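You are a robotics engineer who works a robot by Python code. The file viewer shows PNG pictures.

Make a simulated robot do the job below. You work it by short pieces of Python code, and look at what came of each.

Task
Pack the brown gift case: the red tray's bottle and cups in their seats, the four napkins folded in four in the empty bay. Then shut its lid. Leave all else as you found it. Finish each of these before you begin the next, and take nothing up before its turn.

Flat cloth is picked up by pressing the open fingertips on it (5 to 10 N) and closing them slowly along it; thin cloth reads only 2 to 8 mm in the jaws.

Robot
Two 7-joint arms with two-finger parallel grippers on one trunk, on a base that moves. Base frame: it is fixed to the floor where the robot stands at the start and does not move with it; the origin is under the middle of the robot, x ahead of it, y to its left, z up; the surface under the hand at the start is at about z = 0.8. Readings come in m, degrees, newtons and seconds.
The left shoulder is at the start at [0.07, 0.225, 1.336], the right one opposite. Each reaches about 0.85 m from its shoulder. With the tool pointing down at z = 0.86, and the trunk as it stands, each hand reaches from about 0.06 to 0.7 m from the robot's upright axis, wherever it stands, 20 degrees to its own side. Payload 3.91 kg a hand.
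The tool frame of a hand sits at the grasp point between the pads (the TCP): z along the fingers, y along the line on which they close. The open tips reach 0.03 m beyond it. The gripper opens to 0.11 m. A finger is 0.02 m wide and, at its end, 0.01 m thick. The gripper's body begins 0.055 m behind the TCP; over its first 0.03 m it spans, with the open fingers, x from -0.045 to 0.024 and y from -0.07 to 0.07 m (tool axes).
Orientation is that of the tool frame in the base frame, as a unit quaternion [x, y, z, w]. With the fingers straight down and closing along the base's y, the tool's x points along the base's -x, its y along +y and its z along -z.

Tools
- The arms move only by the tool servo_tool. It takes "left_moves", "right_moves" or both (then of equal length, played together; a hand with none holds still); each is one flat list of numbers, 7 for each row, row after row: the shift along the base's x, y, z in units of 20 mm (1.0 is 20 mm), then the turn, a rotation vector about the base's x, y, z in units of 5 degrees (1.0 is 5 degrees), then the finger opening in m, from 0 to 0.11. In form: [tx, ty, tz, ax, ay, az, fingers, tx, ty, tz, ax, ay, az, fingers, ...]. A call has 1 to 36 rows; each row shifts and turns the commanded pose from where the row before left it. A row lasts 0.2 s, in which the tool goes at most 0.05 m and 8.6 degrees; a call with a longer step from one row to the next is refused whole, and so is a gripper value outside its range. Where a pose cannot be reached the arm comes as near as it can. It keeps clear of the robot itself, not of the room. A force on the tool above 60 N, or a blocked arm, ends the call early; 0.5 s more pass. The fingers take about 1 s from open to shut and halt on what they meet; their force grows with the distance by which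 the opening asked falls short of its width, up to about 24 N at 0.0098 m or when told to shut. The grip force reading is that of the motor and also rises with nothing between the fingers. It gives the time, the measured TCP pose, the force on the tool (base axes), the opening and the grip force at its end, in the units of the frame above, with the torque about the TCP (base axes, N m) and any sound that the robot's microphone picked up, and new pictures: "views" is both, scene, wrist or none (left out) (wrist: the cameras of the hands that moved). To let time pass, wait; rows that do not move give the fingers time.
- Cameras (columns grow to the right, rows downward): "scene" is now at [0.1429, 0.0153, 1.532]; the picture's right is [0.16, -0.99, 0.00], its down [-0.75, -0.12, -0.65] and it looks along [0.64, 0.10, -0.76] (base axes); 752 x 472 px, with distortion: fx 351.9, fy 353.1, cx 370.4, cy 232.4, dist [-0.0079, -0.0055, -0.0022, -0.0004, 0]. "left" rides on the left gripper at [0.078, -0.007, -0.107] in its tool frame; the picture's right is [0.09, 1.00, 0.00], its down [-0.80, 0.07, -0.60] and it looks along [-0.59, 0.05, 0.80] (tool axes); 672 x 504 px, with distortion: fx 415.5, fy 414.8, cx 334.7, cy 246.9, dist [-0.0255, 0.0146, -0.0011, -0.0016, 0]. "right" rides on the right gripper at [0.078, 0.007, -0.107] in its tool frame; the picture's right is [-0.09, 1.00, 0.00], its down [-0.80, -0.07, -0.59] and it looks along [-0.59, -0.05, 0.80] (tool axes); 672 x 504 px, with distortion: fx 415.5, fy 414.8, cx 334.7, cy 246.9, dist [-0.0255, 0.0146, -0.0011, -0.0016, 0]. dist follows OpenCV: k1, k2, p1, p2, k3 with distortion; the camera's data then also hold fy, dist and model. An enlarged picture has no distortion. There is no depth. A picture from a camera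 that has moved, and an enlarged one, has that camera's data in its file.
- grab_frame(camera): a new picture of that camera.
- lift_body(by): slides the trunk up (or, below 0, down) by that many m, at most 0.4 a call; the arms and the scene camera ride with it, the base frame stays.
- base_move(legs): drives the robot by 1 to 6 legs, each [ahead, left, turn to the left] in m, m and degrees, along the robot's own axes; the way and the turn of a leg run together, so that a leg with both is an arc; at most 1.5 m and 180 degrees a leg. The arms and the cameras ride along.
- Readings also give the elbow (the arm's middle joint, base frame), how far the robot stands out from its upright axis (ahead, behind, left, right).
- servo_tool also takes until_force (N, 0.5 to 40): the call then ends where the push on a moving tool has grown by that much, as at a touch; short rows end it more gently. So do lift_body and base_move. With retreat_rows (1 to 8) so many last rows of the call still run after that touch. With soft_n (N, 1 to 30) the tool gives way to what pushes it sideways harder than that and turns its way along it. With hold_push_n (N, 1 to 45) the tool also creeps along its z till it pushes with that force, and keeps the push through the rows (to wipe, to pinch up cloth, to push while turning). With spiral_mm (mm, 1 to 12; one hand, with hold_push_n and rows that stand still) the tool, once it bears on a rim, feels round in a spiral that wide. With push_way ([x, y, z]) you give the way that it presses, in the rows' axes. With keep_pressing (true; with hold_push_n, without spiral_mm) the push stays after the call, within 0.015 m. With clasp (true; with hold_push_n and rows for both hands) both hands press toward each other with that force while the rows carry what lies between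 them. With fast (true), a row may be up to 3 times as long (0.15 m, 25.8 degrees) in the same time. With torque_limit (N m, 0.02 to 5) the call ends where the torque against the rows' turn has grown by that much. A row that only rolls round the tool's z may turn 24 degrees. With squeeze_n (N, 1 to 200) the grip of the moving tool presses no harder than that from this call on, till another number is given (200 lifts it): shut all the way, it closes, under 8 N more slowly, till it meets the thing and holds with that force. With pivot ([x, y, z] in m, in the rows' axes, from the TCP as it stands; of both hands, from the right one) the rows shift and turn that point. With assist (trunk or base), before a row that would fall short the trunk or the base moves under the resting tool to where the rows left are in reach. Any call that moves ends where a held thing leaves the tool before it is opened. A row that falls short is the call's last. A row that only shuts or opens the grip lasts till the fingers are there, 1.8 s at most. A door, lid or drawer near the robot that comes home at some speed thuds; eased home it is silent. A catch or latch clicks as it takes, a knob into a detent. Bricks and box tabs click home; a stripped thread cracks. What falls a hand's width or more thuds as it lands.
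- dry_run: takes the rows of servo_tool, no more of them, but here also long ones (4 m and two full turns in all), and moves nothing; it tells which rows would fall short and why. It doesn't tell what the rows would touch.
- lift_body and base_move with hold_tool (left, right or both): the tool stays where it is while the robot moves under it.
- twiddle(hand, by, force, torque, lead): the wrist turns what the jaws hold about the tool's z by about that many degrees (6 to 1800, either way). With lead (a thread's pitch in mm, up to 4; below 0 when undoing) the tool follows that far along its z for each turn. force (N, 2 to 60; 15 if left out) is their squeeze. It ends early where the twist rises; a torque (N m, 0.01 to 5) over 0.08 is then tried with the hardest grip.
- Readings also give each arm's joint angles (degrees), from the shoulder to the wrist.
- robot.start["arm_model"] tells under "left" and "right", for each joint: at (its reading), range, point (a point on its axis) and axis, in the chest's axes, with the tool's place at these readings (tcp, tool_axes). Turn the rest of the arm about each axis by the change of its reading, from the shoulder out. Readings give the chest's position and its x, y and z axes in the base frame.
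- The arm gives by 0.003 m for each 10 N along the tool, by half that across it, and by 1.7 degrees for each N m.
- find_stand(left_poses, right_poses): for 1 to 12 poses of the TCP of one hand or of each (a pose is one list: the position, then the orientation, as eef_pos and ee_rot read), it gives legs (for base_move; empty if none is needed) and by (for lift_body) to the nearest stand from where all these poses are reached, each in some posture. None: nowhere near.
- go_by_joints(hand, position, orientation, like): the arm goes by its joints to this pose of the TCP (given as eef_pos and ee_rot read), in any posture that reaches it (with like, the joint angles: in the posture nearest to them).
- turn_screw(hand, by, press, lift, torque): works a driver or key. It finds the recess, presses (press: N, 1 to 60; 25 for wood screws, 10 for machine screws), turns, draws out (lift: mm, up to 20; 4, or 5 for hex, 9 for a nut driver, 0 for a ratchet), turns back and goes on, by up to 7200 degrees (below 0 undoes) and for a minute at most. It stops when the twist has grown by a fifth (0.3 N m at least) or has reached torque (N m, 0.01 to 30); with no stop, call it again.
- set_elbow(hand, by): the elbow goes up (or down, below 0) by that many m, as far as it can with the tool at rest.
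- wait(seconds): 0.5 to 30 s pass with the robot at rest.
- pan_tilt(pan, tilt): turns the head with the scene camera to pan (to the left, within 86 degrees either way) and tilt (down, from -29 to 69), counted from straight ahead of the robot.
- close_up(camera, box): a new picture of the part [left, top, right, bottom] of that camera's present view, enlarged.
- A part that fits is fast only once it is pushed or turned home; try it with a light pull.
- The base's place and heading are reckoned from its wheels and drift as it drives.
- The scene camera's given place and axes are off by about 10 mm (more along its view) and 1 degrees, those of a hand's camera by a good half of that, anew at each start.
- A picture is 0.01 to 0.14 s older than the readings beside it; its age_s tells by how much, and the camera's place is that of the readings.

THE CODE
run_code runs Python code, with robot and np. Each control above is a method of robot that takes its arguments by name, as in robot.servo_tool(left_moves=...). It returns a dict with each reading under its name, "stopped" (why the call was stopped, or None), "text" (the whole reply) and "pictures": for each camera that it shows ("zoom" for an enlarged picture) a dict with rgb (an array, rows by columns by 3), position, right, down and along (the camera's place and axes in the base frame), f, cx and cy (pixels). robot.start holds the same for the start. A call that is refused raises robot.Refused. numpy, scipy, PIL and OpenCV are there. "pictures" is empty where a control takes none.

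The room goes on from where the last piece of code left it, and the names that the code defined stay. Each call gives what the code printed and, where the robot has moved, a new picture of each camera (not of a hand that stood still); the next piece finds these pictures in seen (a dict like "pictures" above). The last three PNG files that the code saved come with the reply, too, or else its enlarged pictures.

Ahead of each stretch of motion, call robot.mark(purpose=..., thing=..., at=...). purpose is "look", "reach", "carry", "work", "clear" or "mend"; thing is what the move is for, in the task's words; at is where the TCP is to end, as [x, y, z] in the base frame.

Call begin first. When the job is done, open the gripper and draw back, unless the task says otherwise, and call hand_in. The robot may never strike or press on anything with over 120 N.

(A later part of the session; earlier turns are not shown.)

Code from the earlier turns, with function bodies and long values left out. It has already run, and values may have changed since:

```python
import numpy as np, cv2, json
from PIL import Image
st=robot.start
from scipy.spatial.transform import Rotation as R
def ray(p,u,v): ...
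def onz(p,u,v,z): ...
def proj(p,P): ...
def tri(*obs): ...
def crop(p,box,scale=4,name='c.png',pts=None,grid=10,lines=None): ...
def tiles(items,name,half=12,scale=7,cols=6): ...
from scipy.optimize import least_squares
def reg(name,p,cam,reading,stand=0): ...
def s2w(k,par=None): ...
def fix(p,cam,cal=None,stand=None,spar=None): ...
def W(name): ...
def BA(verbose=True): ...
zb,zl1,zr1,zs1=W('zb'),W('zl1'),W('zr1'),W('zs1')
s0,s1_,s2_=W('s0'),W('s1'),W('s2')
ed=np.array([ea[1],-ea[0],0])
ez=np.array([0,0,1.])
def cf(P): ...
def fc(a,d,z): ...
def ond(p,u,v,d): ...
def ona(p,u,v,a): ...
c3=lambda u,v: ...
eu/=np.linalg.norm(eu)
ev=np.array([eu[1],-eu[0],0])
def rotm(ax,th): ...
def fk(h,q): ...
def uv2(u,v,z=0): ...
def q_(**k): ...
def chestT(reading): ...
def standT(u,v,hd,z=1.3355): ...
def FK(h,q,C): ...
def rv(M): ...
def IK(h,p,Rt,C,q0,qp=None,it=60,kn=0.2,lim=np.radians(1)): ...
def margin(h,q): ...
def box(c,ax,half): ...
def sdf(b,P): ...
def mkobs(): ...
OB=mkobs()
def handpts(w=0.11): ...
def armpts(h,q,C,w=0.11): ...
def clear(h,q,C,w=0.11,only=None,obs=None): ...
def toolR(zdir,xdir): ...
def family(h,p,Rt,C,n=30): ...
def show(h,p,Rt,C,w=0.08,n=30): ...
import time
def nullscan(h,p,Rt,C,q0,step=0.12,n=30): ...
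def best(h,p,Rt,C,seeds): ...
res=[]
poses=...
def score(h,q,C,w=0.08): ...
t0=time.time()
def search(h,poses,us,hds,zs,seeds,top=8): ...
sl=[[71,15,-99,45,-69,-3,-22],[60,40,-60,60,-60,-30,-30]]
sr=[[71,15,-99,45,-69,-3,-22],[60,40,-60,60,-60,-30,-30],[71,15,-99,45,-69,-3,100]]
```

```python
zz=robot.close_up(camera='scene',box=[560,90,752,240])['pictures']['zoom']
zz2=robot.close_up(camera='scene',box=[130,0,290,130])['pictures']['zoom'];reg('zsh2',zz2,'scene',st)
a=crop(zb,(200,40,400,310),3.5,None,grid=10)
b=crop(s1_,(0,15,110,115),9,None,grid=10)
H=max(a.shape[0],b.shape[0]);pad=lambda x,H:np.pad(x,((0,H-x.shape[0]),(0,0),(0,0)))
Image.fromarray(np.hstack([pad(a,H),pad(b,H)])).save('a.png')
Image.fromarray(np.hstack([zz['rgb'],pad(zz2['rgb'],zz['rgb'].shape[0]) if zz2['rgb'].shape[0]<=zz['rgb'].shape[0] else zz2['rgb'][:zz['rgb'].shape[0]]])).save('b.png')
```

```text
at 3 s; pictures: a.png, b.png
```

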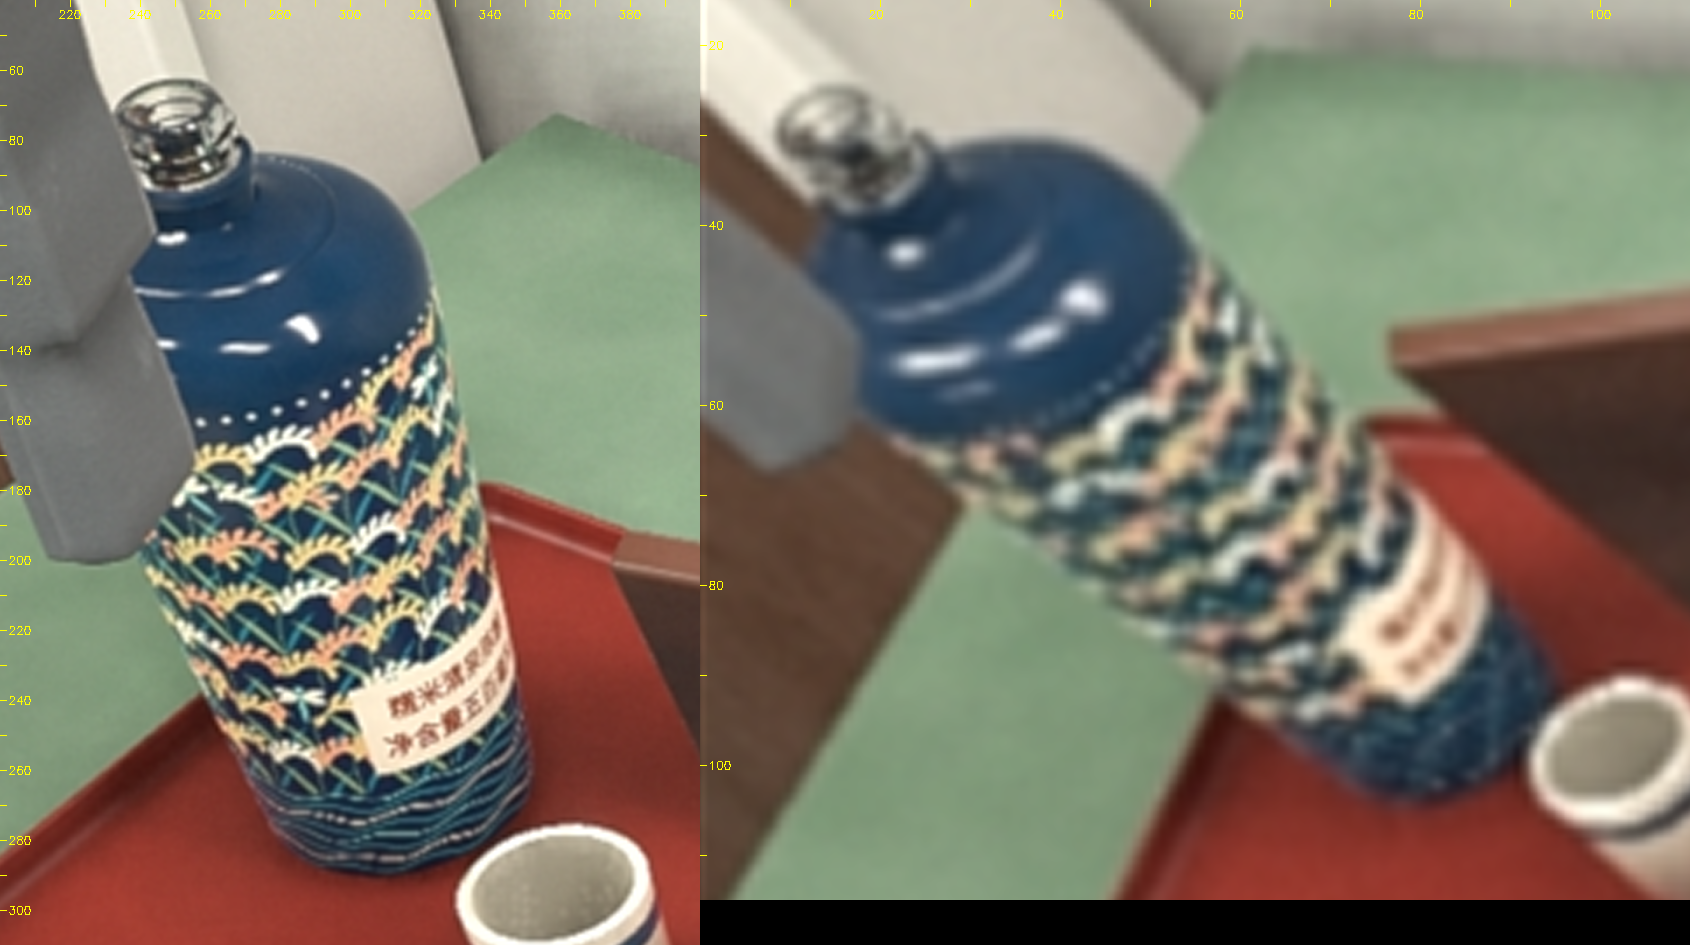

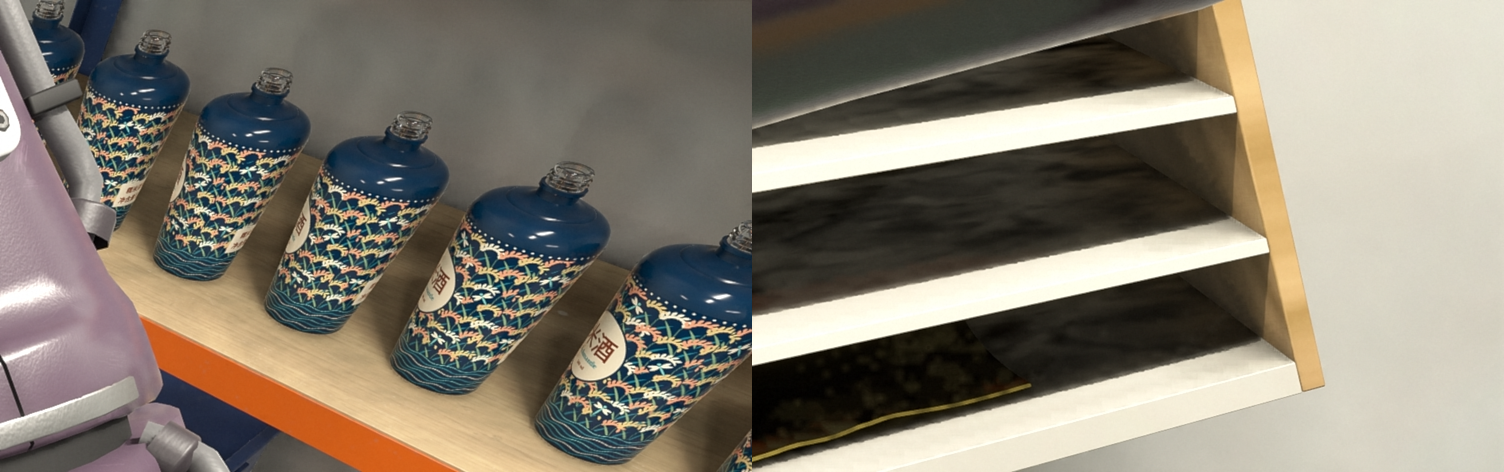

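```python
def sil(p,uv,xy):
    o,d=ray(p,*uv);n=np.array([d[1],-d[0]]);n/=np.linalg.norm(n)
    t=((np.array(xy)-o[:2])@d[:2])/(d[:2]@d[:2]);P=o+t*d
    return (P[:2]-xy)@n,P[2]
A_=lambda x,y:(200+x/3.5,40+y/3.5);B_=lambda x,y:((x-700)/9,15+y/9)
edges=[(zb,A_(433,285),1),(zb,A_(481,490),1),(zb,A_(515,660),1),(zb,A_(533,770),1),(zb,A_(143,560),-1),(zb,A_(200,690),-1),(zb,A_(262,820),-1),
 (s1_,B_(1190,237),1),(s1_,B_(1365,425),1),(s1_,B_(1545,665),1),(s1_,B_(965,505),-1),(s1_,B_(1210,692),-1),(s1_,B_(1335,768),-1),
 (zl1,(402,362),-1),(zl1,(503,365),1),(zl1,(524,405),1),(zl1,(403,400),-1)]
def f(x):
    o=[]
    for p,uv,sg in edges:
        r_,z_=sil(p,uv,x[:2]);o.append(abs(r_)-(x[2]+x[3]*(z_-0.81)))
    return o
so=least_squares(f,[0.937,0.552,0.033,0.05]);print(so.x,np.round(so.fun,4));BOT=so.x
print([np.round(sil(p,uv,BOT[:2]),3) for p,uv,sg in edges])
print('top',sil(zb,A_(171,112),BOT[:2]),sil(s1_,B_(835,125),BOT[:2]))
def circ(c,r_,n=40,a=None,b=None):
    t=np.linspace(0,2*np.pi,n)[:,None];a=np.array([1,0,0.]) if a is None else a;b=np.array([0,1,0.]) if b is None else b
    return np.array(c)+r_*(np.cos(t)*a+np.sin(t)*b)
def botl(p,xy): return [proj(p,circ([*xy,z_],r_)) for z_,r_ in ((0.809,BOT[2]),(0.88,BOT[2]+0.07*BOT[3]),(0.945,BOT[2]+0.135*BOT[3]),(1.0,0.013))]
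CUP={k:onz(zl1,u,v,0.85) for k,(u,v) in dict(A=(356,310),B=(234,269),C=(174,376),D=(289,412)).items()}
def cupl(p): return [proj(p,circ([*c[:2],z_],r_)) for c in CUP.values() for z_,r_ in ((0.809,0.019),(c[2],0.022))]
a=crop(zb,(200,40,480,400),2.2,None,grid=0,lines=botl(zb,BOT[:2])+cupl(zb))
b=crop(zl1,(100,150,560,450),2.2,None,grid=0,lines=botl(zl1,BOT[:2])+cupl(zl1))
Image.fromarray(np.hstack([a,pad(b,a.shape[0])])).save('a.png');print(CUP)
```

```text
[0.9393 0.5508 0.0325 0.09  ] [-0.0007  0.001   0.0012  0.0004 -0.0012  0.0008  0.0019 -0.0016  0.0022
 -0.0018  0.0002  0.0014 -0.0022 -0.0011 -0.001   0.0001  0.0004]
[array([0.044, 0.943]), array([0.04 , 0.887]), array([0.036, 0.837]), array([0.032, 0.803]), array([-0.039,  0.892]), array([-0.037,  0.852]), array([-0.034,  0.81 ]), array([0.043, 0.941]), array([0.041, 0.882]), array([0.03 , 0.803]), array([-0.043,  0.92 ]), array([-0.037,  0.85 ]), array([-0.031,  0.814]), array([0.03 , 0.799]), array([-0.033,  0.824]), array([-0.037,  0.863]), array([0.035, 0.834])]
top (np.float64(0.0009605022178644626), np.float64(0.9985799388487194)) (np.float64(0.0025710370437369624), np.float64(0.9984901484762547))
{'A': array([0.8644, 0.4714, 0.85  ]), 'B': array([0.8385, 0.3963, 0.85  ]), 'C': array([0.9245, 0.3668, 0.85  ]), 'D': array([0.9509, 0.4417, 0.85  ])}
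at 3 s; pictures: a.png
```

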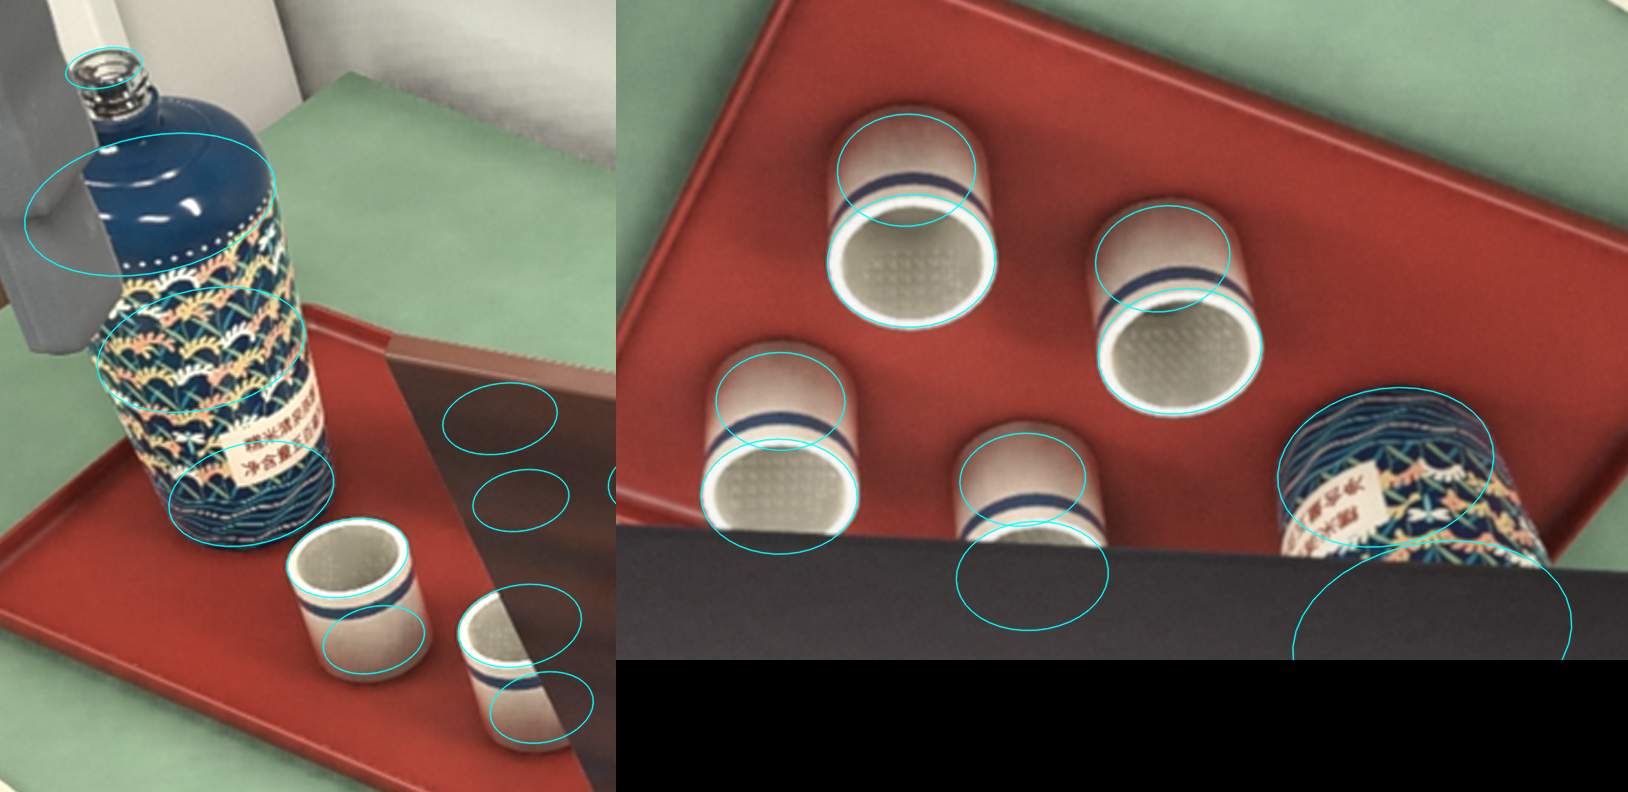

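```python
def Rplace(th):
    t=np.radians(th);return toolR(-ez*np.cos(t)+ed*np.sin(t),ed)
def score(h,q,C,w=0.08):
    P,r_,lab=armpts(h,q,C,w);m=np.array([l_ in('upper','fore','wrist') for l_ in lab])
    d=min((sdf(OB[n],P[m])-r_[m]).min() for n in ('lid','tab','shelf','wall','table','wl','wr'))
    return min(d,margin(h,q).min()*0.008)
for th in (10,20,25):
    print('th',th);search('left',[(fc(0.071,0.138,0.872),Rplace(th)),(fc(0.071,0.138,0.965),Rplace(th))],(0.35,0.41,0.49,0.55,0.61),(-15,-30,-45,-60),(1.22,1.28,1.34,1.42),sl,5)
```

```text
th 10
(0.051, 0.49, -60, 1.42, array([0.052, 0.051]), [[39, 35, -40, 39, -56, -42, -42], [34, 36, -15, 55, -76, -61, -35]])
(0.05, 0.41, -30, 1.42, array([0.05 , 0.052]), [[48, 9, -57, 36, -53, -47, -46], [45, 12, -39, 53, -75, -65, -36]])
(0.049, 0.49, -45, 1.42, array([0.05 , 0.049]), [[45, 15, -41, 33, -49, -53, -52], [41, 16, -23, 51, -70, -71, -41]])
(0.039, 0.35, -60, 1.42, array([0.049, 0.039]), [[11, 52, -23, 66, -58, -38, -37], [7, 55, -8, 79, -79, -43, -26]])
(0.039, 0.55, -45, 1.42, array([0.039, 0.05 ]), [[54, -2, -23, 7, -14, -55, -92], [48, 9, -25, 37, -52, -72, -56]])
th 20
(0.046, 0.35, -30, 1.42, array([0.046, 0.051]), [[42, 23, -66, 59, -51, -53, -37], [40, 24, -47, 71, -75, -66, -26]])
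(0.046, 0.35, -60, 1.42, array([0.046, 0.055]), [[9, 53, -28, 73, -49, -47, -35], [2, 52, -5, 85, -73, -56, -27]])
(0.046, 0.41, -30, 1.42, array([0.046, 0.055]), [[50, 11, -73, 43, -51, -48, -33], [45, 15, -49, 60, -69, -67, -31]])
(0.046, 0.41, -45, 1.42, array([0.046, 0.051]), [[37, 31, -55, 60, -52, -54, -33], [34, 32, -36, 72, -78, -66, -22]])
(0.046, 0.41, -60, 1.42, array([0.046, 0.05 ]), [[21, 47, -35, 64, -51, -49, -35], [18, 48, -17, 77, -75, -58, -24]])
th 25
(0.03, 0.35, -15, 1.34, array([0.03 , 0.032]), [[73, 1, -112, 54, -62, -26, -3], [72, 8, -88, 65, -80, -40, -5]])
(0.03, 0.35, -30, 1.42, array([0.03, 0.05]), [[49, 23, -81, 60, -51, -50, -25], [39, 25, -50, 74, -71, -70, -27]])
(0.03, 0.35, -45, 1.42, array([0.03 , 0.051]), [[35, 42, -63, 72, -50, -54, -25], [23, 40, -31, 85, -75, -69, -22]])
(0.03, 0.35, -60, 1.42, array([0.03 , 0.051]), [[12, 56, -38, 75, -45, -49, -30], [0, 53, -7, 88, -69, -60, -27]])
(0.03, 0.41, -30, 1.42, array([0.03 , 0.051]), [[55, 9, -88, 43, -52, -44, -21], [44, 15, -53, 63, -65, -71, -31]])
at 3 s; pictures: none, as the robot has not moved
```

```python
cp=[(fc(0.179,0.212,0.895),Rplace(15)),(fc(0.179,0.045,0.895),Rplace(0)),(fc(0.179,0.10,0.895),Rplace(10)),(fc(0.179,0.1,0.96),Rplace(0)),(fc(0.179,0.16,0.96),Rplace(15))]
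search('left',cp,(0.35,0.41,0.49,0.55,0.61,0.67),(-15,-30,-45,-60),(1.28,1.34,1.42),sl,12)
def window(h,p,Rt,C,seed,step=0.2):
    for q in nullscan(h,p,Rt,C,np.radians(seed),step=step,n=20):
        E=FK(h,q,C)[2][3];print('  ',np.degrees(q).round(0),'m',margin(h,q).min().round(0),'elb',np.array([E@eu,E@ev,E[2]]).round(2),[c for c in clear(h,q,C,0.08,'arm') if c[2]!='flange'][:2])
C=standT(0.41,0.17,-33,1.42)
print('bottle');window('left',fc(0.071,0.138,0.872),Rplace(20),C,[50,11,-73,43,-51,-48,-33])
print('near cup');window('left',fc(0.179,0.045,0.895),Rplace(0),C,[50,11,-73,43,-51,-48,-33])
```

```text
61, 39, -50, -48, -58], [59, 11, -93, 63, -67, -23, -11]])
(0.023, 0.35, -15, 1.42, array([0.065, 0.027, 0.047, 0.023, 0.067]), [[49, 19, -66, 50, -54, -43, -52], [58, 23, -93, 74, -66, -24, -12]])
(0.022, 0.35, -60, 1.28, array([0.045, 0.027, 0.048, 0.022, 0.031]), [[121, 101, -139, 94, -66, -21, -22], [105, 101, -129, 117, -70, -13, 0]])
(0.022, 0.49, -60, 1.42, array([0.067, 0.027, 0.048, 0.022, 0.053]), [[13, 46, -11, 62, -56, -50, -51], [20, 54, -41, 81, -68, -31, -10]])
(0.021, 0.35, -30, 1.42, array([0.066, 0.027, 0.047, 0.021, 0.051]), [[28, 37, -40, 69, -56, -52, -53], [39, 42, -70, 87, -69, -34, -13]])
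bottle
   [  75.    3. -141.   50.  -46.   -2.   20.] m 6.0 elb [0.41 0.59 1.33] [(-0.041, 'shelf', 'upper'), (0.038, 'lid', 'fore')]
   [  73.    5. -133.   49.  -49.   -7.   15.] m 14.0 elb [0.42 0.59 1.32] [(-0.032, 'shelf', 'upper'), (0.043, 'lid', 'fore')]
   [  70.    7. -126.   48.  -51.  -11.    9.] m 21.0 elb [0.43 0.59 1.31] [(-0.022, 'shelf', 'upper'), (0.046, 'lid', 'wrist')]
   [  67.    9. -118.   47.  -53.  -17.    3.] m 29.0 elb [0.44 0.59 1.3 ] [(-0.012, 'shelf', 'upper'), (0.046, 'lid', 'wrist')]
   [  65.   11. -110.   46.  -55.  -22.   -2.] m 29.0 elb [0.45 0.59 1.29] [(-0.005, 'shelf', 'upper'), (0.046, 'lid', 'wrist')]
   [  62.   12. -102.   46.  -55.  -27.   -7.] m 29.0 elb [0.46 0.59 1.28] [(0.002, 'shelf', 'upper'), (0.046, 'lid', 'wrist')]
   [ 59.  14. -95.  46. -56. -33. -13.] m 28.0 elb [0.47 0.59 1.27] [(0.011, 'shelf', 'upper'), (0.046, 'lid', 'wrist')]
   [ 56.  14. -87.  46. -55. -38. -19.] m 29.0 elb [0.48 0.58 1.26] [(0.02, 'shelf', 'upper'), (0.046, 'lid', 'wrist')]
   [ 52.  15. -80.  47. -54. -43. -24.] m 30.0 elb [0.48 0.58 1.24] [(0.03, 'shelf', 'upper'), (0.046, 'lid', 'wrist')]
   [ 49.  16. -72.  48. -52. -48. -30.] m 32.0 elb [0.49 0.57 1.23] [(0.041, 'shelf', 'upper'), (0.046, 'lid', 'wrist')]
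   [ 45.  16. -65.  49. -50. -53. -37.] m 34.0 elb [0.5  0.56 1.22] [(0.046, 'lid', 'wrist'), (0.053, 'shelf', 'upper')]
   [ 42.  16. -59.  50. -46. -57. -44.] m 38.0 elb [0.51 0.55 1.21] [(0.044, 'lid', 'upper'), (0.062, 'tab', 'fore')]
   [ 39.  15. -53.  52. -42. -61. -51.] m 38.0 elb [0.51 0.54 1.2 ] [(0.031, 'lid', 'upper'), (0.058, 'tab', 'fore')]
   [ 35.  15. -49.  53. -37. -64. -58.] m 38.0 elb [0.52 0.53 1.19] [(0.018, 'lid', 'upper'), (0.053, 'tab', 'fore')]
   [ 33.  14. -45.  55. -31. -67. -66.] m 37.0 elb [0.52 0.52 1.18] [(0.005, 'lid', 'upper'), (0.047, 'tab', 'fore')]
   [ 30.  13. -41.  56. -24. -68. -74.] m 36.0 elb [0.52 0.51 1.17] [(-0.007, 'lid', 'upper'), (0.042, 'tab', 'fore')]
   [ 28.  12. -38.  57. -17. -70. -82.] m 35.0 elb [0.52 0.5  1.17] [(-0.019, 'lid', 'upper'), (0.035, 'tab', 'fore')]
   [ 26.  10. -36.  58. -10. -71. -91.] m 33.0 elb [0.52 0.49 1.16] [(-0.03, 'lid', 'upper'), (0.028, 'tab', 'fore')]
   [ 25.   9. -34.  58.  -3. -71. -99.] m 32.0 elb [0.51 0.48 1.16] [(-0.041, 'lid', 'upper'), (0.021, 'tab', 'fore')]
   [  23.    7.  -32.   58.    5.  -71. -107.] m 30.0 elb [0.51 0.47 1.15] [(-0.05, 'lid', 'upper'), (0.014, 'tab', 'fore')]
   [  23.    5.  -31.   58.   12.  -70. -115.] m 28.0 elb [0.5  0.47 1.15] [(-0.053, 'lid', 'upper'), (0.008, 'tab', 'fore')]
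   [  22.    3.  -29.   57.   19.  -69. -123.] m 26.0 elb [0.49 0.46 1.15] [(-0.056, 'lid', 'fore'), (0.002, 'tab', 'fore')]
   [  22.   -0.  -26.   56.   26.  -68. -132.] m 23.0 elb [0.48 0.45 1.15] [(-0.056, 'lid', 'fore'), (-0.005, 'tab', 'fore')]
   [  22.   -3.  -23.   54.   33.  -66. -140.] m 20.0 elb [0.47 0.44 1.15] [(-0.054, 'lid', 'fore'), (-0.014, 'tab', 'fore')]
   [  22.   -6.  -19.   53.   39.  -63. -148.] m 17.0 elb [0.46 0.44 1.15] [(-0.053, 'lid', 'fore'), (-0.023, 'tab', 'fore')]
   [  23.   -9.  -15.   51.   44.  -60. -155.] m 14.0 elb [0.45 0.43 1.16] [(-0.055, 'lid', 'fore'), (-0.031, 'tab', 'fore')]
   [  24.  -12.   -9.   49.   48.  -56. -163.] m 9.0 elb [0.43 0.42 1.16] [(-0.055, 'lid', 'fore'), (-0.035, 'tab', 'fore')]
   [  25.  -16.   -3.   48.   51.  -51. -169.] m 3.0 elb [0.42 0.42 1.17] [(-0.053, 'lid', 'fore'), (-0.037, 'tab', 'fore')]
near cup
   [  88.   21. -144.   89.  -35.   -1.   27.] m 3.0 elb [0.49 0.64 1.39] [(-0.104, 'shelf', 'upper'), (0.043, 'tab', 'fore')]
   [  84.   25. -137.   88.  -40.   -4.   23.] m 10.0 elb [0.51 0.64 1.38] [(-0.091, 'shelf', 'upper'), (0.045, 'tab', 'wrist')]
   [  80.   28. -130.   87.  -45.   -7.   18.] m 17.0 elb [0.53 0.64 1.36] [(-0.075, 'shelf', 'upper'), (0.047, 'tab', 'wrist')]
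   [  75.   31. -123.   87.  -49.  -10.   14.] m 24.0 elb [0.54 0.64 1.34] [(-0.058, 'shelf', 'upper'), (0.049, 'tab', 'wrist')]
   [  71.   33. -115.   86.  -53.  -13.   10.] m 31.0 elb [0.56 0.63 1.33] [(-0.052, 'shelf', 'upper'), (0.052, 'tab', 'wrist')]
   [  66.   35. -107.   85.  -57.  -17.    6.] m 27.0 elb [0.57 0.63 1.31] [(-0.039, 'shelf', 'upper'), (0.054, 'tab', 'wrist')]
   [ 60.  36. -99.  84. -60. -20.   3.] m 24.0 elb [0.58 0.62 1.29] [(-0.023, 'shelf', 'upper'), (0.056, 'tab', 'wrist')]
   [ 55.  37. -91.  83. -64. -24.  -0.] m 20.0 elb [0.59 0.61 1.28] [(-0.008, 'shelf', 'upper'), (0.057, 'tab', 'wrist')]
   [ 50.  37. -83.  83. -67. -28.  -4.] m 17.0 elb [0.6  0.6  1.26] [(0.009, 'shelf', 'upper'), (0.057, 'tab', 'wrist')]
   [ 44.  36. -75.  82. -69. -32.  -7.] m 15.0 elb [0.6  0.59 1.24] [(0.025, 'shelf', 'upper'), (0.057, 'tab', 'wrist')]
   [ 39.  35. -66.  81. -72. -37. -10.] m 12.0 elb [0.6  0.57 1.23] [(0.042, 'shelf', 'upper'), (0.057, 'tab', 'wrist')]
   [ 34.  34. -58.  81. -74. -41. -14.] m 10.0 elb [0.61 0.56 1.21] [(0.057, 'tab', 'wrist'), (0.06, 'shelf', 'upper')]
   [ 29.  31. -50.  80. -76. -46. -17.] m 8.0 elb [0.61 0.54 1.2 ] [(0.057, 'tab', 'wrist'), (0.076, 'shelf', 'upper')]
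   [ 25.  29. -43.  79. -78. -51. -21.] m 6.0 elb [0.6  0.53 1.18] [(0.057, 'tab', 'wrist'), (0.091, 'shelf', 'upper')]
   [ 21.  26. -35.  79. -80. -57. -24.] m 4.0 elb [0.6  0.51 1.17] [(0.057, 'tab', 'wrist'), (0.106, 'shelf', 'upper')]
   [ 18.  22. -28.  79. -81. -62. -29.] m 3.0 elb [0.59 0.49 1.16] [(0.016, 'lid', 'fore'), (0.057, 'tab', 'wrist')]
   [ 14.  18. -21.  78. -81. -68. -34.] m 3.0 elb [0.59 0.47 1.15] [(-0.001, 'lid', 'fore'), (0.056, 'tab', 'wrist')]
   [ 12.  14. -14.  79. -81. -73. -39.] m 3.0 elb [0.58 0.45 1.14] [(-0.015, 'lid', 'fore'), (0.056, 'tab', 'wrist')]
   [  9.  10.  -9.  80. -78. -78. -46.] m 6.0 elb [0.57 0.43 1.13] [(-0.032, 'lid', 'fore'), (0.056, 'tab', 'wrist')]
   [  7.   7.  -5.  81. -73. -82. -54.] m 11.0 elb [0.56 0.41 1.13] [(-0.047, 'lid', 'fore'), (0.056, 'tab', 'wrist')]
   [  5.   5.  -3.  83. -67. -84. -62.] m 17.0 elb [0.56 0.4  1.12] [(-0.049, 'lid', 'fore'), (0.056, 'tab', 'wrist')]
   [  3.   4.  -2.  84. -60. -85. -70.] m 24.0 elb [0.56 0.39 1.12] [(-0.047, 'lid', 'fore'), (0.056, 'tab', 'fore')]
   [  1.   3.  -2.  86. -52. -86. -78.] m 26.0 elb [0.56 0.38 1.12] [(-0.057, 'lid', 'fore'), (0.053, 'tab', 'fore')]
   [ -0.   2.  -2.  88. -44. -87. -86.] m 25.0 elb [0.56 0.37 1.12] [(-0.049, 'lid', 'fore'), (0.047, 'tab', 'fore')]
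   [ -1.   2.  -3.  89. -35. -87. -93.] m 25.0 elb [0.56 0.36 1.12] [(-0.049, 'lid', 'fore'), (0.041, 'tab', 'fore')]
   [  -2.    1.   -4.   90.  -27.  -87. -101.] m 24.0 elb [0.56 0.36 1.12] [(-0.057, 'lid', 'fore'), (0.035, 'tab', 'fore')]
   [  -3.    1.   -5.   90.  -18.  -88. -108.] m 24.0 elb [0.56 0.35 1.12] [(-0.05, 'lid', 'fore'), (0.029, 'tab', 'fore')]
   [  -3.    1.   -7.   91.   -9.  -88. -115.] m 24.0 elb [0.56 0.35 1.12] [(-0.049, 'lid', 'fore'), (0.023, 'tab', 'fore')]
   [  -4.    0.   -8.   91.   -1.  -88. -123.] m 23.0 elb [0.56 0.35 1.12] [(-0.055, 'lid', 'fore'), (0.017, 'tab', 'fore')]
   [  -4.    0.  -10.   91.    8.  -88. -130.] m 23.0 elb [0.56 0.35 1.12] [(-0.053, 'lid', 'fore'), (0.012, 'tab', 'fore')]
   [  -3.   -0.  -11.   91.   17.  -88. -137.] m 23.0 elb [0.56 0.35 1.12] [(-0.048, 'lid', 'fore'), (0.007, 'tab', 'fore')]
   [  -3.   -1.  -12.   90.   25.  -87. -144.] m 22.0 elb [0.55 0.35 1.12] [(-0.052, 'lid', 'fore'), (0.002, 'tab', 'fore')]
at 3 s; pictures: none, as the robot has not moved
```

```python
def wide(h,p,Rt,C,seeds,thr=0.015):
    for q0 in seeds:
        L=nullscan(h,p,Rt,C,np.radians(q0),step=0.15,n=16)
        if L: break
    zs=[]
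    for q in L:
        P,r_,lab=armpts(h,q,C,0.08);m=np.array([l_ in('upper','fore') for l_ in lab])
        d=min((sdf(OB[n],P[m])-r_[m]).min() for n in ('lid','tab','shelf'))
        if d>thr and margin(h,q).min()>3: zs.append(FK(h,q,C)[2][3][2])
    return (len(zs),round(min(zs),2),round(max(zs),2)) if zs else (0,0,0)
ps=[(fc(0.071,0.138,0.872),Rplace(20)),(fc(0.071,0.138,0.965),Rplace(20)),(fc(0.179,0.212,0.895),Rplace(15)),(fc(0.179,0.045,0.895),Rplace(0)),(fc(0.179,0.07,0.95),Rplace(0))]
res=[]
for u in (0.41,0.47,0.53,0.59,0.65):
  for hd in (-20,-35,-50):
    for zc in (1.3,1.36,1.42):
        C=standT(u,0.17 if hd>-40 else 0.155,hd,zc)
        w=[wide('left',p,Rt,C,[[50,11,-73,43,-51,-48,-33]]+sl) for p,Rt in ps]
        res.append((u,hd,zc,[tuple(float(x) for x in a) for a in w]))
for key in (lambda r:-min(a[0] for a in r[3]),lambda r:-min(a[0] for a in r[3][:2]),lambda r:-min(a[0] for a in r[3][2:])):
    for r_ in sorted(res,key=key)[:5]: print(r_)
    print()
```

```text
(0.41, -20, 1.42, [(8.0, 1.22, 1.27), (7.0, 1.22, 1.27), (12.0, 1.18, 1.27), (9.0, 1.18, 1.27), (2.0, 1.25, 1.27)])
(0.41, -20, 1.3, [(9.0, 1.19, 1.27), (1.0, 1.27, 1.27), (9.0, 1.16, 1.26), (4.0, 1.22, 1.27), (1.0, 1.26, 1.26)])
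(0.41, -20, 1.36, [(13.0, 1.2, 1.29), (8.0, 1.2, 1.27), (16.0, 1.12, 1.27), (5.0, 1.21, 1.27), (1.0, 1.27, 1.27)])
(0.47, -20, 1.36, [(1.0, 1.22, 1.22), (14.0, 1.2, 1.3), (20.0, 1.12, 1.27), (6.0, 1.2, 1.27), (1.0, 1.27, 1.27)])
(0.41, -35, 1.3, [(9.0, 1.16, 1.26), (0.0, 0.0, 0.0), (6.0, 1.19, 1.25), (4.0, 1.21, 1.26), (1.0, 1.26, 1.26)])

(0.53, -50, 1.42, [(15.0, 1.19, 1.28), (11.0, 1.18, 1.25), (15.0, 1.14, 1.24), (11.0, 1.15, 1.24), (0.0, 0.0, 0.0)])
(0.59, -50, 1.36, [(11.0, 1.16, 1.24), (15.0, 1.15, 1.26), (21.0, 1.1, 1.25), (4.0, 1.2, 1.24), (0.0, 0.0, 0.0)])
(0.47, -35, 1.42, [(17.0, 1.2, 1.29), (9.0, 1.19, 1.26), (16.0, 1.15, 1.25), (10.0, 1.15, 1.24), (0.0, 0.0, 0.0)])
(0.41, -20, 1.36, [(13.0, 1.2, 1.29), (8.0, 1.2, 1.27), (16.0, 1.12, 1.27), (5.0, 1.21, 1.27), (1.0, 1.27, 1.27)])
(0.47, -50, 1.42, [(10.0, 1.18, 1.25), (8.0, 1.18, 1.24), (13.0, 1.14, 1.24), (7.0, 1.17, 1.24), (0.0, 0.0, 0.0)])

(0.65, -35, 1.36, [(0.0, 0.0, 0.0), (0.0, 0.0, 0.0), (16.0, 1.17, 1.24), (23.0, 1.14, 1.29), (18.0, 1.14, 1.28)])
(0.65, -50, 1.42, [(0.0, 0.0, 0.0), (5.0, 1.28, 1.3), (16.0, 1.19, 1.26), (15.0, 1.16, 1.26), (16.0, 1.16, 1.25)])
(0.59, -35, 1.42, [(0.0, 0.0, 0.0), (0.0, 0.0, 0.0), (18.0, 1.19, 1.28), (15.0, 1.17, 1.27), (14.0, 1.17, 1.26)])
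(0.53, -20, 1.42, [(0.0, 0.0, 0.0), (0.0, 0.0, 0.0), (14.0, 1.22, 1.27), (14.0, 1.2, 1.3), (12.0, 1.19, 1.28)])
(0.59, -20, 1.3, [(0.0, 0.0, 0.0), (0.0, 0.0, 0.0), (15.0, 1.12, 1.21), (12.0, 1.14, 1.27), (4.0, 1.26, 1.29)])
at 3 s; pictures: none, as the robot has not moved
```

```python
CA=standT(0.48,0.16,-38,1.42)
def hdir(az): a=np.radians(az);return np.cos(a)*ev+np.sin(a)*eu
def Rpick(az,th=20): t=np.radians(th);return toolR(hdir(az)*np.cos(t)-ez*np.sin(t),-ez)
Bg=np.r_[BOT[:2],0.807+0.083]
for az in (0,25,50):
    print('az',az);show('left',Bg-0.013*hdir(az),Rpick(az),CA,0.11,n=25)
print('pre');show('left',Bg-0.13*hdir(25)+0.07*ez,Rpick(25),CA,0.11,n=25)
```

```text
az 0
   [ -2.  -4. 113.  65. -69.  -9. -26.] m 15.0 elb uvz [0.63 0.34 1.12] [(0.09, 'table', 'flange'), (0.11, 'lid', 'upper')]
   [ 14.   7. 145.  59. -83. -38. -42.] m 1.0 elb uvz [0.62 0.42 1.13] [(0.061, 'lid', 'upper'), (0.088, 'table', 'fore')]
   [-51.  15.  24.  76.  19.  24.  47.] m 15.0 elb uvz [0.81 0.24 1.22] [(0.09, 'table', 'flange'), (0.183, 'shelf', 'upper')]
   [-53.  31.   2.  73.  44.  15.  68.] m 13.0 elb uvz [0.86 0.29 1.25] [(0.09, 'table', 'flange'), (0.183, 'shelf', 'upper')]
   [165. 120.  87.  59.  82. -37. 106.] m 2.0 elb uvz [0.84 0.47 1.26] [(0.09, 'table', 'flange'), (0.092, 'shelf', 'upper')]
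   [-15.  60. -93.  59.  82. -37. 106.] m 2.0 elb uvz [0.84 0.47 1.26] [(0.09, 'table', 'flange'), (0.092, 'shelf', 'upper')]
   [-26.  59. -73.  61.  79. -27. 101.] m 5.0 elb uvz [0.85 0.44 1.26] [(0.09, 'table', 'flange'), (0.109, 'shelf', 'upper')]
az 25
   [ 27.  -7. 140.  78. -60. -18. -41.] m 7.0 elb uvz [0.52 0.43 1.15] [(-0.027, 'lid', 'upper'), (0.09, 'table', 'flange')]
   [-23. -16.  61.  85.  -3.  10.  12.] m 7.0 elb uvz [0.63 0.22 1.15] [(0.09, 'table', 'flange'), (0.181, 'lid', 'fore')]
   [-33.  -9.  45.  85.  12.   9.  25.] m 14.0 elb uvz [0.68 0.21 1.16] [(0.09, 'table', 'flange'), (0.183, 'shelf', 'upper')]
   [-46.  35. -13.  77.  61. -20.  73.] m 20.0 elb uvz [0.85 0.32 1.23] [(0.09, 'table', 'flange'), (0.183, 'shelf', 'upper')]
   [147. 126. 130.  74.  73. -43.  90.] m 11.0 elb uvz [0.86 0.42 1.26] [(0.09, 'table', 'flange'), (0.133, 'shelf', 'upper')]
   [ -9.  62. -89.  73.  77. -61. 104.] m 7.0 elb uvz [0.83 0.49 1.26] [(0.075, 'shelf', 'upper'), (0.09, 'table', 'flange')]
   [  16.   62. -126.   74.   73.  -75.  120.] m 11.0 elb uvz [0.8  0.53 1.27] [(0.039, 'shelf', 'upper'), (0.09, 'table', 'flange')]
   [  25.   61. -139.   76.   67.  -79.  129.] m 8.0 elb uvz [0.79 0.55 1.27] [(0.028, 'shelf', 'upper'), (0.09, 'table', 'flange')]
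az 50
   [-10. -19.  59.  85.  26.   5.  11.] m 4.0 elb uvz [0.58 0.27 1.13] [(0.086, 'lid', 'fore'), (0.09, 'table', 'flange')]
   [ 29. -20. 119.  85. -21.   6. -30.] m 3.0 elb uvz [0.47 0.4  1.17] [(-0.009, 'lid', 'fore'), (0.09, 'table', 'flange')]
   [-33.  17.   3.  77.  65. -27.  52.] m 19.0 elb uvz [0.77 0.3  1.17] [(0.09, 'table', 'flange'), (0.115, 'lid', 'fore')]
   [-33.  26.  -8.  75.  70. -37.  60.] m 14.0 elb uvz [0.8  0.33 1.18] [(0.09, 'table', 'flange'), (0.129, 'lid', 'fore')]
   [ 40. -12. 137.  83. -36.   1. -43.] m 10.0 elb uvz [0.47 0.46 1.18] [(-0.043, 'lid', 'fore'), (0.069, 'tab', 'upper')]
   [ 44.  -7. 146.  82. -43.  -3. -50.] m 1.0 elb uvz [0.48 0.49 1.19] [(-0.028, 'lid', 'fore'), (0.072, 'tab', 'upper')]
   [-13.  60. -69.  77.  64. -79. 106.] m 20.0 elb uvz [0.83 0.48 1.26] [(0.083, 'shelf', 'upper'), (0.09, 'table', 'flange')]
   [  48.   44. -144.   74.  -76.  -56.  -98.] m 3.0 elb uvz [0.68 0.59 1.26] [(0.011, 'shelf', 'upper'), (0.087, 'wl', 'fore')]
   [169. 119. 109.  78.  61. -80. 110.] m 1.0 elb uvz [0.83 0.49 1.26] [(0.077, 'shelf', 'upper'), (0.09, 'table', 'flange')]
   [  18.   66.  -92.   82.  -46.  -84. -150.] m 22.0 elb uvz [0.8  0.55 1.29] [(0.014, 'shelf', 'upper'), (0.09, 'table', 'flange')]
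   [ -1.  68. -82.  84.  29. -85. 143.] m 29.0 elb uvz [0.83 0.52 1.29] [(0.033, 'shelf', 'upper'), (0.09, 'table', 'flange')]
   [  11.   69.  -87.   85.  -23.  -85. -171.] m 1.0 elb uvz [0.82 0.54 1.3 ] [(0.013, 'shelf', 'upper'), (0.09, 'table', 'flange')]
   [  4.  70. -84.  86.   6. -86. 163.] m 9.0 elb uvz [0.83 0.53 1.3 ] [(0.02, 'shelf', 'upper'), (0.09, 'table', 'flange')]
pre
   [-59. -16.  24. 109.  29.   8.  32.] m 7.0 elb uvz [0.7  0.11 1.26] [(0.16, 'table', 'flange'), (0.183, 'shelf', 'upper')]
   [-61.  35. -21. 101.  83. -20.  59.] m 1.0 elb uvz [0.88 0.29 1.28] [(0.16, 'table', 'flange'), (0.183, 'shelf', 'upper')]
   [  15.   70. -106.  106.  -58. -114. -133.] m 1.0 elb uvz [0.82 0.54 1.3 ] [(0.007, 'shelf', 'upper'), (0.148, 'lid', 'fore')]
   [  26.   69. -120.  107.  -49. -112. -137.] m 3.0 elb uvz [0.81 0.55 1.31] [(-0.006, 'shelf', 'upper'), (0.151, 'lid', 'fore')]
at 3 s; pictures: none, as the robot has not moved
```

```python
last=st
def Q(h,r_=None): return np.radians((r_ or last)[h+'_joint angles'])
def pose(h,r_=None): r_=r_ or last;return np.array(r_[h+'_eef_pos']),R.from_quat(r_[h+'_ee_rot']).as_matrix()
def quat(Rm): return R.from_matrix(Rm).as_quat().tolist()
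def uvz(P): P=np.array(P);return np.stack([P@eu,P@ev,P[...,2]],-1).round(3)
def jpath(h,q0,q1,C,n=12,w=0.11):
    for t in np.linspace(0,1,n):
        q=q0+(q1-q0)*t;p,Rt,P,A=FK(h,q,C);print(round(t,2),uvz(p),'elb',uvz(P[3]),clear(h,q,C,w)[:1])
ppre=Bg-0.14*hdir(20)+0.085*ez;Rpre=Rpick(20,32)
qpre,e=IK('left',ppre,Rpre,CA,np.radians([-50,20,0,95,55,-10,50]),qp=np.radians([-45,20,0,95,45,-10,50]))
print(np.degrees(qpre).round(),e)
C0=chestT(st);p0_,R0_,_,_=FK('left',qpre,C0);print(p0_)
jpath('left',Q('left'),qpre,C0)
print('right park');show('right',np.array([0.30,-0.28,1.08]),toolR(-ez,[-1,0,0]),C0,0.11)
```

```text
[-65. -22.  34. 118.   7.  -2.  31.] 3.068211812028287e-05
[0.0828 0.4939 0.8898]
0.0 [0.512 0.332 1.271] elb [0.441 0.038 1.546] [(0.143, 'lid', 'hand')]
0.09 [0.531 0.323 1.21 ] elb [0.489 0.002 1.494] [(0.125, 'lid', 'hand')]
0.18 [0.538 0.313 1.153] elb [ 0.519 -0.042  1.433] [(0.125, 'lid', 'hand')]
0.27 [0.539 0.301 1.102] elb [ 0.526 -0.089  1.369] [(0.142, 'lid', 'hand')]
0.36 [0.539 0.286 1.06 ] elb [ 0.511 -0.137  1.308] [(0.163, 'lid', 'hand')]
0.45 [0.541 0.266 1.025] elb [ 0.475 -0.183  1.254] [(0.171, 'table', 'hand')]
0.55 [0.547 0.236 0.996] elb [ 0.42  -0.222  1.211] [(0.145, 'table', 'hand')]
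0.64 [0.554 0.194 0.968] elb [ 0.351 -0.251  1.181] [(0.123, 'table', 'hand')]
0.73 [0.559 0.136 0.943] elb [ 0.274 -0.267  1.167] [(0.133, 'table', 'hand')]
0.82 [0.554 0.063 0.919] elb [ 0.193 -0.266  1.166] [(0.147, 'table', 'hand')]
0.91 [ 0.532 -0.022  0.9  ] elb [ 0.116 -0.249  1.179] [(0.192, 'table', 'hand')]
1.0 [ 0.488 -0.112  0.89 ] elb [ 0.047 -0.214  1.201] [(0.272, 'table', 'hand')]
right park
   [ 134.   77. -134.  142.  -82.    5.  151.] m 2.0 elb uvz [-0.42  0.32  1.38] [(0.16, 'shelf', 'fore'), (0.288, 'lid', 'flange')]
   [-44. 104.  43. 142. -81.   5. 151.] m 2.0 elb uvz [-0.42  0.32  1.39] [(0.16, 'shelf', 'fore'), (0.288, 'lid', 'flange')]
   [-22. 117.  16. 143. -65.   9. 154.] m 1.0 elb uvz [-0.4   0.32  1.46] [(0.165, 'shelf', 'wrist'), (0.288, 'lid', 'flange')]
at 3 s; pictures: none, as the robot has not moved
```

```python
for az,th,bk,up in ((20,40,0.10,0.12),(20,45,0.11,0.13),(10,45,0.10,0.13),(20,30,0.11,0.10)):
    ppre=Bg-bk*hdir(az)+up*ez;Rpre=Rpick(az,th);print(az,th,bk,up)
    for q in nullscan('left',ppre,Rpre,CA,np.radians([-50,10,10,100,40,-10,50]),step=0.35,n=5): print('  ',np.degrees(q).round(),uvz(FK('left',q,CA)[2][3]))
print('right park');show('right',np.array([0.40,-0.33,1.0]),toolR(-ez,[-1,0,0]),C0,0.11)
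```

```text
20 40 0.1 0.12
   [-63. -17.  44. 125.  -6. -20.  40.] [0.714 0.104 1.276]
20 45 0.11 0.13
   [-63. -18.  49. 129. -15. -26.  44.] [0.709 0.1   1.278]
10 45 0.1 0.13
   [-65. -13.  55. 124. -26. -16.  45.] [0.736 0.109 1.283]
   [-54. -20.  65. 123. -36. -19.  39.] [0.692 0.118 1.244]
20 30 0.11 0.1
   [-64. -17.  34. 119.  10.  -5.  34.] [0.715 0.102 1.279]
right park
   [ 72.  72. -82. 111. -83.  -9. 129.] m 1.0 elb uvz [-0.4   0.36  1.3 ] [(0.065, 'shelf', 'fore'), (0.238, 'lid', 'wrist')]
   [ 122.   63. -144.  115.  -62.    3.  135.] m 3.0 elb uvz [-0.37  0.37  1.4 ] [(0.074, 'shelf', 'fore'), (0.238, 'lid', 'wrist')]
   [-55. 119.  31. 115. -59.   4. 136.] m 11.0 elb uvz [-0.37  0.37  1.41] [(0.075, 'shelf', 'fore'), (0.238, 'lid', 'wrist')]
   [-42. 146.   2. 118. -27.  14. 150.] m 1.0 elb uvz [-0.27  0.38  1.51] [(0.082, 'shelf', 'fore'), (0.238, 'lid', 'wrist')]
at 3 s; pictures: none, as the robot has not moved
```

```python
for az,th,bk,up in ((25,35,0.07,0.12),(35,35,0.07,0.12),(25,25,0.08,0.06),(35,50,0.04,0.17)):
    print(az,th,bk,up);show('left',Bg-bk*hdir(az)+up*ez,Rpick(az,th),CA,0.11,n=25)
for q in ([-15,15,0,110,0,-65,0],[-25,20,0,115,0,-70,0],[-20,20,10,105,0,-60,0]):
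    p,Rt,P,A=FK('right',np.radians(q),C0);print(q,p,Rt[:,2],P[3])
```

```text
25 35 0.07 0.12
   [ 42. -13. 146. 119. -67. -45. -22.] m 1.0 elb uvz [0.46 0.46 1.19] [(-0.017, 'lid', 'fore'), (0.061, 'tab', 'upper')]
   [-53. -19.  46. 123.   0. -22.  32.] m 4.0 elb uvz [0.69 0.12 1.24] [(0.183, 'shelf', 'upper'), (0.207, 'lid', 'fore')]
   [-63.  -8.  35. 123.  12. -23.  41.] m 3.0 elb uvz [0.75 0.13 1.27] [(0.183, 'shelf', 'upper'), (0.21, 'lid', 'wrist')]
   [-60.  90. -47. 116.  82. -58.  98.] m 2.0 elb uvz [0.86 0.53 1.4 ] [(0.003, 'shelf', 'upper'), (0.21, 'lid', 'wrist')]
   [   4.   90. -111.  116.   82.  -58.   98.] m 2.0 elb uvz [0.86 0.53 1.4 ] [(0.003, 'shelf', 'upper'), (0.21, 'lid', 'wrist')]
   [169.  90.  84. 116.  82. -58.  98.] m 1.0 elb uvz [0.86 0.53 1.4 ] [(0.003, 'shelf', 'upper'), (0.21, 'lid', 'wrist')]
   [  38.   90. -145.  116.   82.  -58.   98.] m 2.0 elb uvz [0.86 0.53 1.4 ] [(0.003, 'shelf', 'upper'), (0.21, 'lid', 'wrist')]
35 35 0.07 0.12
   [-49. -19.  39. 124.  17. -29.  26.] m 4.0 elb uvz [0.67 0.13 1.22] [(0.156, 'lid', 'fore'), (0.183, 'shelf', 'upper')]
   [-65.   7.  21. 123.  38. -35.  45.] m 1.0 elb uvz [0.81 0.17 1.28] [(0.172, 'lid', 'fore'), (0.183, 'shelf', 'upper')]
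   [  46.   91. -146.  119.   75.  -70.  103.] m 1.0 elb uvz [0.86 0.53 1.4 ] [(0.003, 'shelf', 'upper'), (0.175, 'lid', 'wrist')]
   [  29.   90. -128.  119.   75.  -70.  103.] m 9.0 elb uvz [0.86 0.53 1.4 ] [(0.002, 'shelf', 'upper'), (0.175, 'lid', 'wrist')]
   [135.  89. 125. 119.  75. -70. 104.] m 9.0 elb uvz [0.85 0.53 1.4 ] [(-0.001, 'shelf', 'upper'), (0.175, 'lid', 'wrist')]
   [-65.  91. -36. 119.  75. -71. 105.] m 1.0 elb uvz [0.85 0.54 1.4 ] [(-0.004, 'shelf', 'upper'), (0.175, 'lid', 'wrist')]
   [110.  68. 146. 123.  35. -78. 158.] m 1.0 elb uvz [0.78 0.6  1.44] [(-0.072, 'shelf', 'upper'), (0.175, 'lid', 'wrist')]
25 25 0.08 0.06
   [ 28. -22. 138. 103. -61. -20. -24.] m 1.0 elb uvz [0.46 0.38 1.16] [(0.026, 'lid', 'fore'), (0.105, 'tab', 'upper')]
   [-51. -16.  36. 107.  16.  -1.  29.] m 7.0 elb uvz [0.69 0.13 1.22] [(0.161, 'table', 'flange'), (0.183, 'shelf', 'upper')]
   [  30.   67. -120.   99.  -83. -103. -107.] m 1.0 elb uvz [0.79 0.56 1.3 ] [(-0.007, 'shelf', 'upper'), (0.138, 'lid', 'fore')]
   [-56.  54. -30.  99.  81. -38.  72.] m 3.0 elb uvz [0.89 0.38 1.3 ] [(0.156, 'shelf', 'upper'), (0.161, 'table', 'flange')]
   [126. 124. 146.  99.  83. -40.  73.] m 1.0 elb uvz [0.89 0.39 1.3 ] [(0.145, 'shelf', 'upper'), (0.161, 'table', 'flange')]
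   [  41.   66. -133.  101.  -72. -100. -113.] m 12.0 elb uvz [0.78 0.58 1.31] [(-0.02, 'shelf', 'upper'), (0.141, 'lid', 'fore')]
35 50 0.04 0.17
   [-27. -19.  70. 130. -26. -60.  37.] m 4.0 elb uvz [0.63 0.2  1.16] [(0.104, 'shelf', 'wrist'), (0.183, 'lid', 'fore')]
   [ 43. -22. 110. 130.  12. -64. -60.] m 1.0 elb uvz [0.43 0.44 1.21] [(0.009, 'lid', 'fore'), (0.046, 'tab', 'upper')]
   [-49.  -5.  58. 129. -27. -55.  64.] m 15.0 elb uvz [0.74 0.17 1.21] [(0.104, 'shelf', 'wrist'), (0.226, 'lid', 'wrist')]
   [ 58. -14. 117. 130.  21. -62. -84.] m 9.0 elb uvz [0.42 0.51 1.26] [(0.054, 'lid', 'upper'), (0.057, 'tab', 'upper')]
   [-64.   8.  52. 130. -24. -52.  83.] m 2.0 elb uvz [0.82 0.18 1.28] [(0.104, 'shelf', 'wrist'), (0.226, 'lid', 'wrist')]
   [ 67.  -8. 121. 130.  24. -61. -98.] m 14.0 elb uvz [0.43 0.55 1.29] [(0.008, 'shelf', 'upper'), (0.095, 'tab', 'upper')]
   [  81.    5.  126.  129.   27.  -58. -120.] m 15.0 elb uvz [0.47 0.6  1.36] [(-0.073, 'shelf', 'upper'), (0.165, 'lid', 'fore')]
   [  82.  143. -129.  130.  -13.  -48.  118.] m 4.0 elb uvz [0.91 0.29 1.44] [(0.082, 'shelf', 'fore'), (0.226, 'lid', 'wrist')]
   [ 112.   33.  129.  130.   23.  -51. -158.] m 14.0 elb uvz [0.61 0.64 1.5 ] [(-0.106, 'shelf', 'upper'), (0.224, 'wall', 'upper')]
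   [ -63.  143.  -52.  130.   21.  -51. -162.] m 3.0 elb uvz [0.64 0.63 1.52] [(-0.101, 'shelf', 'upper'), (0.226, 'lid', 'wrist')]
   [  45.  126. -113.  130.   -2.  -46.  142.] m 14.0 elb uvz [0.89 0.41 1.53] [(0.053, 'shelf', 'fore'), (0.226, 'lid', 'wrist')]
   [ -53.  137.  -55.  130.   19.  -49. -170.] m 2.0 elb uvz [0.68 0.62 1.54] [(-0.087, 'shelf', 'upper'), (0.226, 'lid', 'wrist')]
   [  34.  123. -106.  130.    1.  -46.  147.] m 14.0 elb uvz [0.88 0.44 1.54] [(0.045, 'shelf', 'fore'), (0.226, 'lid', 'wrist')]
   [-23. 125. -70. 130.  12. -47. 171.] m 1.0 elb uvz [0.78 0.56 1.56] [(-0.028, 'shelf', 'upper'), (0.226, 'lid', 'wrist')]
   [168.  57. 104. 130.   9. -47. 166.] m 2.0 elb uvz [0.8  0.54 1.56] [(-0.006, 'shelf', 'upper'), (0.226, 'lid', 'wrist')]
[-15, 15, 0, 110, 0, -65, 0] [ 0.47   -0.3105  0.8984] [ 0.5062 -0.183  -0.8428] [ 0.0143 -0.3026  1.0506]
[-25, 20, 0, 115, 0, -70, 0] [ 0.394  -0.3278  0.8731] [ 0.36   -0.2418 -0.9011] [-0.0311 -0.3276  1.0717]
[-20, 20, 10, 105, 0, -60, 0] [ 0.4339 -0.4311  0.8747] [ 0.4415 -0.3572 -0.8231] [-0.0076 -0.3309  1.0651]
at 3 s; pictures: none, as the robot has not moved
```

```python
CP=standT(0.52,0.06,-8,1.42)
for az,th,bk,up in ((15,20,0.013,0.0),(15,25,0.13,0.06)):
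    print(az,th,bk,up)
    for q in nullscan('left',Bg-bk*hdir(az)+up*ez,Rpick(az,th),CP,np.radians([-30,10,0,90,10,10,20]),step=0.3,n=5): print('  ',np.degrees(q).round(),uvz(FK('left',q,CP)[2][3]))
for q in ([-20,20,0,125,0,-75,0],[-30,22,0,130,0,-75,0]):
    p,Rt,P,A=FK('right',np.radians(q),C0);print(q,p,Rt[:,2],P[3])
```

```text
15 20 0.013 0.0
   [  7.  39. -51.  63.  41. -17.  63.] [0.901 0.224 1.181]
   [  3.  34. -39.  64.  38. -12.  55.] [0.887 0.206 1.167]
   [ -1.  29. -27.  65.  33.  -7.  46.] [0.869 0.188 1.154]
   [ -4.  23. -16.  66.  27.  -3.  37.] [0.846 0.174 1.143]
   [-5. 17. -6. 67. 21. -0. 28.] [0.819 0.163 1.133]
   [-5. 11.  4. 68. 14.  2. 18.] [0.791 0.158 1.125]
   [-4.  4. 14. 68.  6.  4.  8.] [0.761 0.158 1.121]
   [-2. -2. 24. 68. -1.  4. -1.] [0.731 0.164 1.12 ]
   [  1.  -7.  35.  68.  -9.   3. -11.] [0.703 0.175 1.122]
   [  5. -12.  45.  67. -16.   2. -20.] [0.679 0.191 1.127]
   [ 10. -16.  56.  67. -22.  -1. -30.] [0.658 0.21  1.134]
15 25 0.13 0.06
   [-15.  51. -43.  99.  51. -29.  51.] [0.961 0.148 1.224]
   [-22.  45. -32.  99.  46. -25.  45.] [0.943 0.118 1.209]
   [-27.  37. -21. 100.  40. -20.  38.] [0.918 0.088 1.193]
   [-29.  28. -12. 101.  33. -17.  31.] [0.883 0.061 1.178]
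   [-31.  18.  -4. 101.  25. -14.  24.] [0.842 0.041 1.164]
   [-31.   8.   4. 102.  17. -11.  16.] [0.796 0.03  1.155]
   [-29.  -1.  12. 102.   9. -10.   8.] [0.749 0.028 1.148]
   [-26. -11.  20. 102.   0.  -9.   0.] [0.702 0.036 1.146]
   [-22. -19.  29. 102.  -8. -10.  -8.] [0.658 0.052 1.148]
[-20, 20, 0, 125, 0, -75, 0] [ 0.4389 -0.3044  0.9693] [ 0.5132 -0.2198 -0.8296] [-0.0077 -0.3276  1.0639]
[-30, 22, 0, 130, 0, -75, 0] [ 0.3827 -0.2973  0.9486] [ 0.4435 -0.2148 -0.8702] [-0.0518 -0.3374  1.0848]
at 3 s; pictures: none, as the robot has not moved
```

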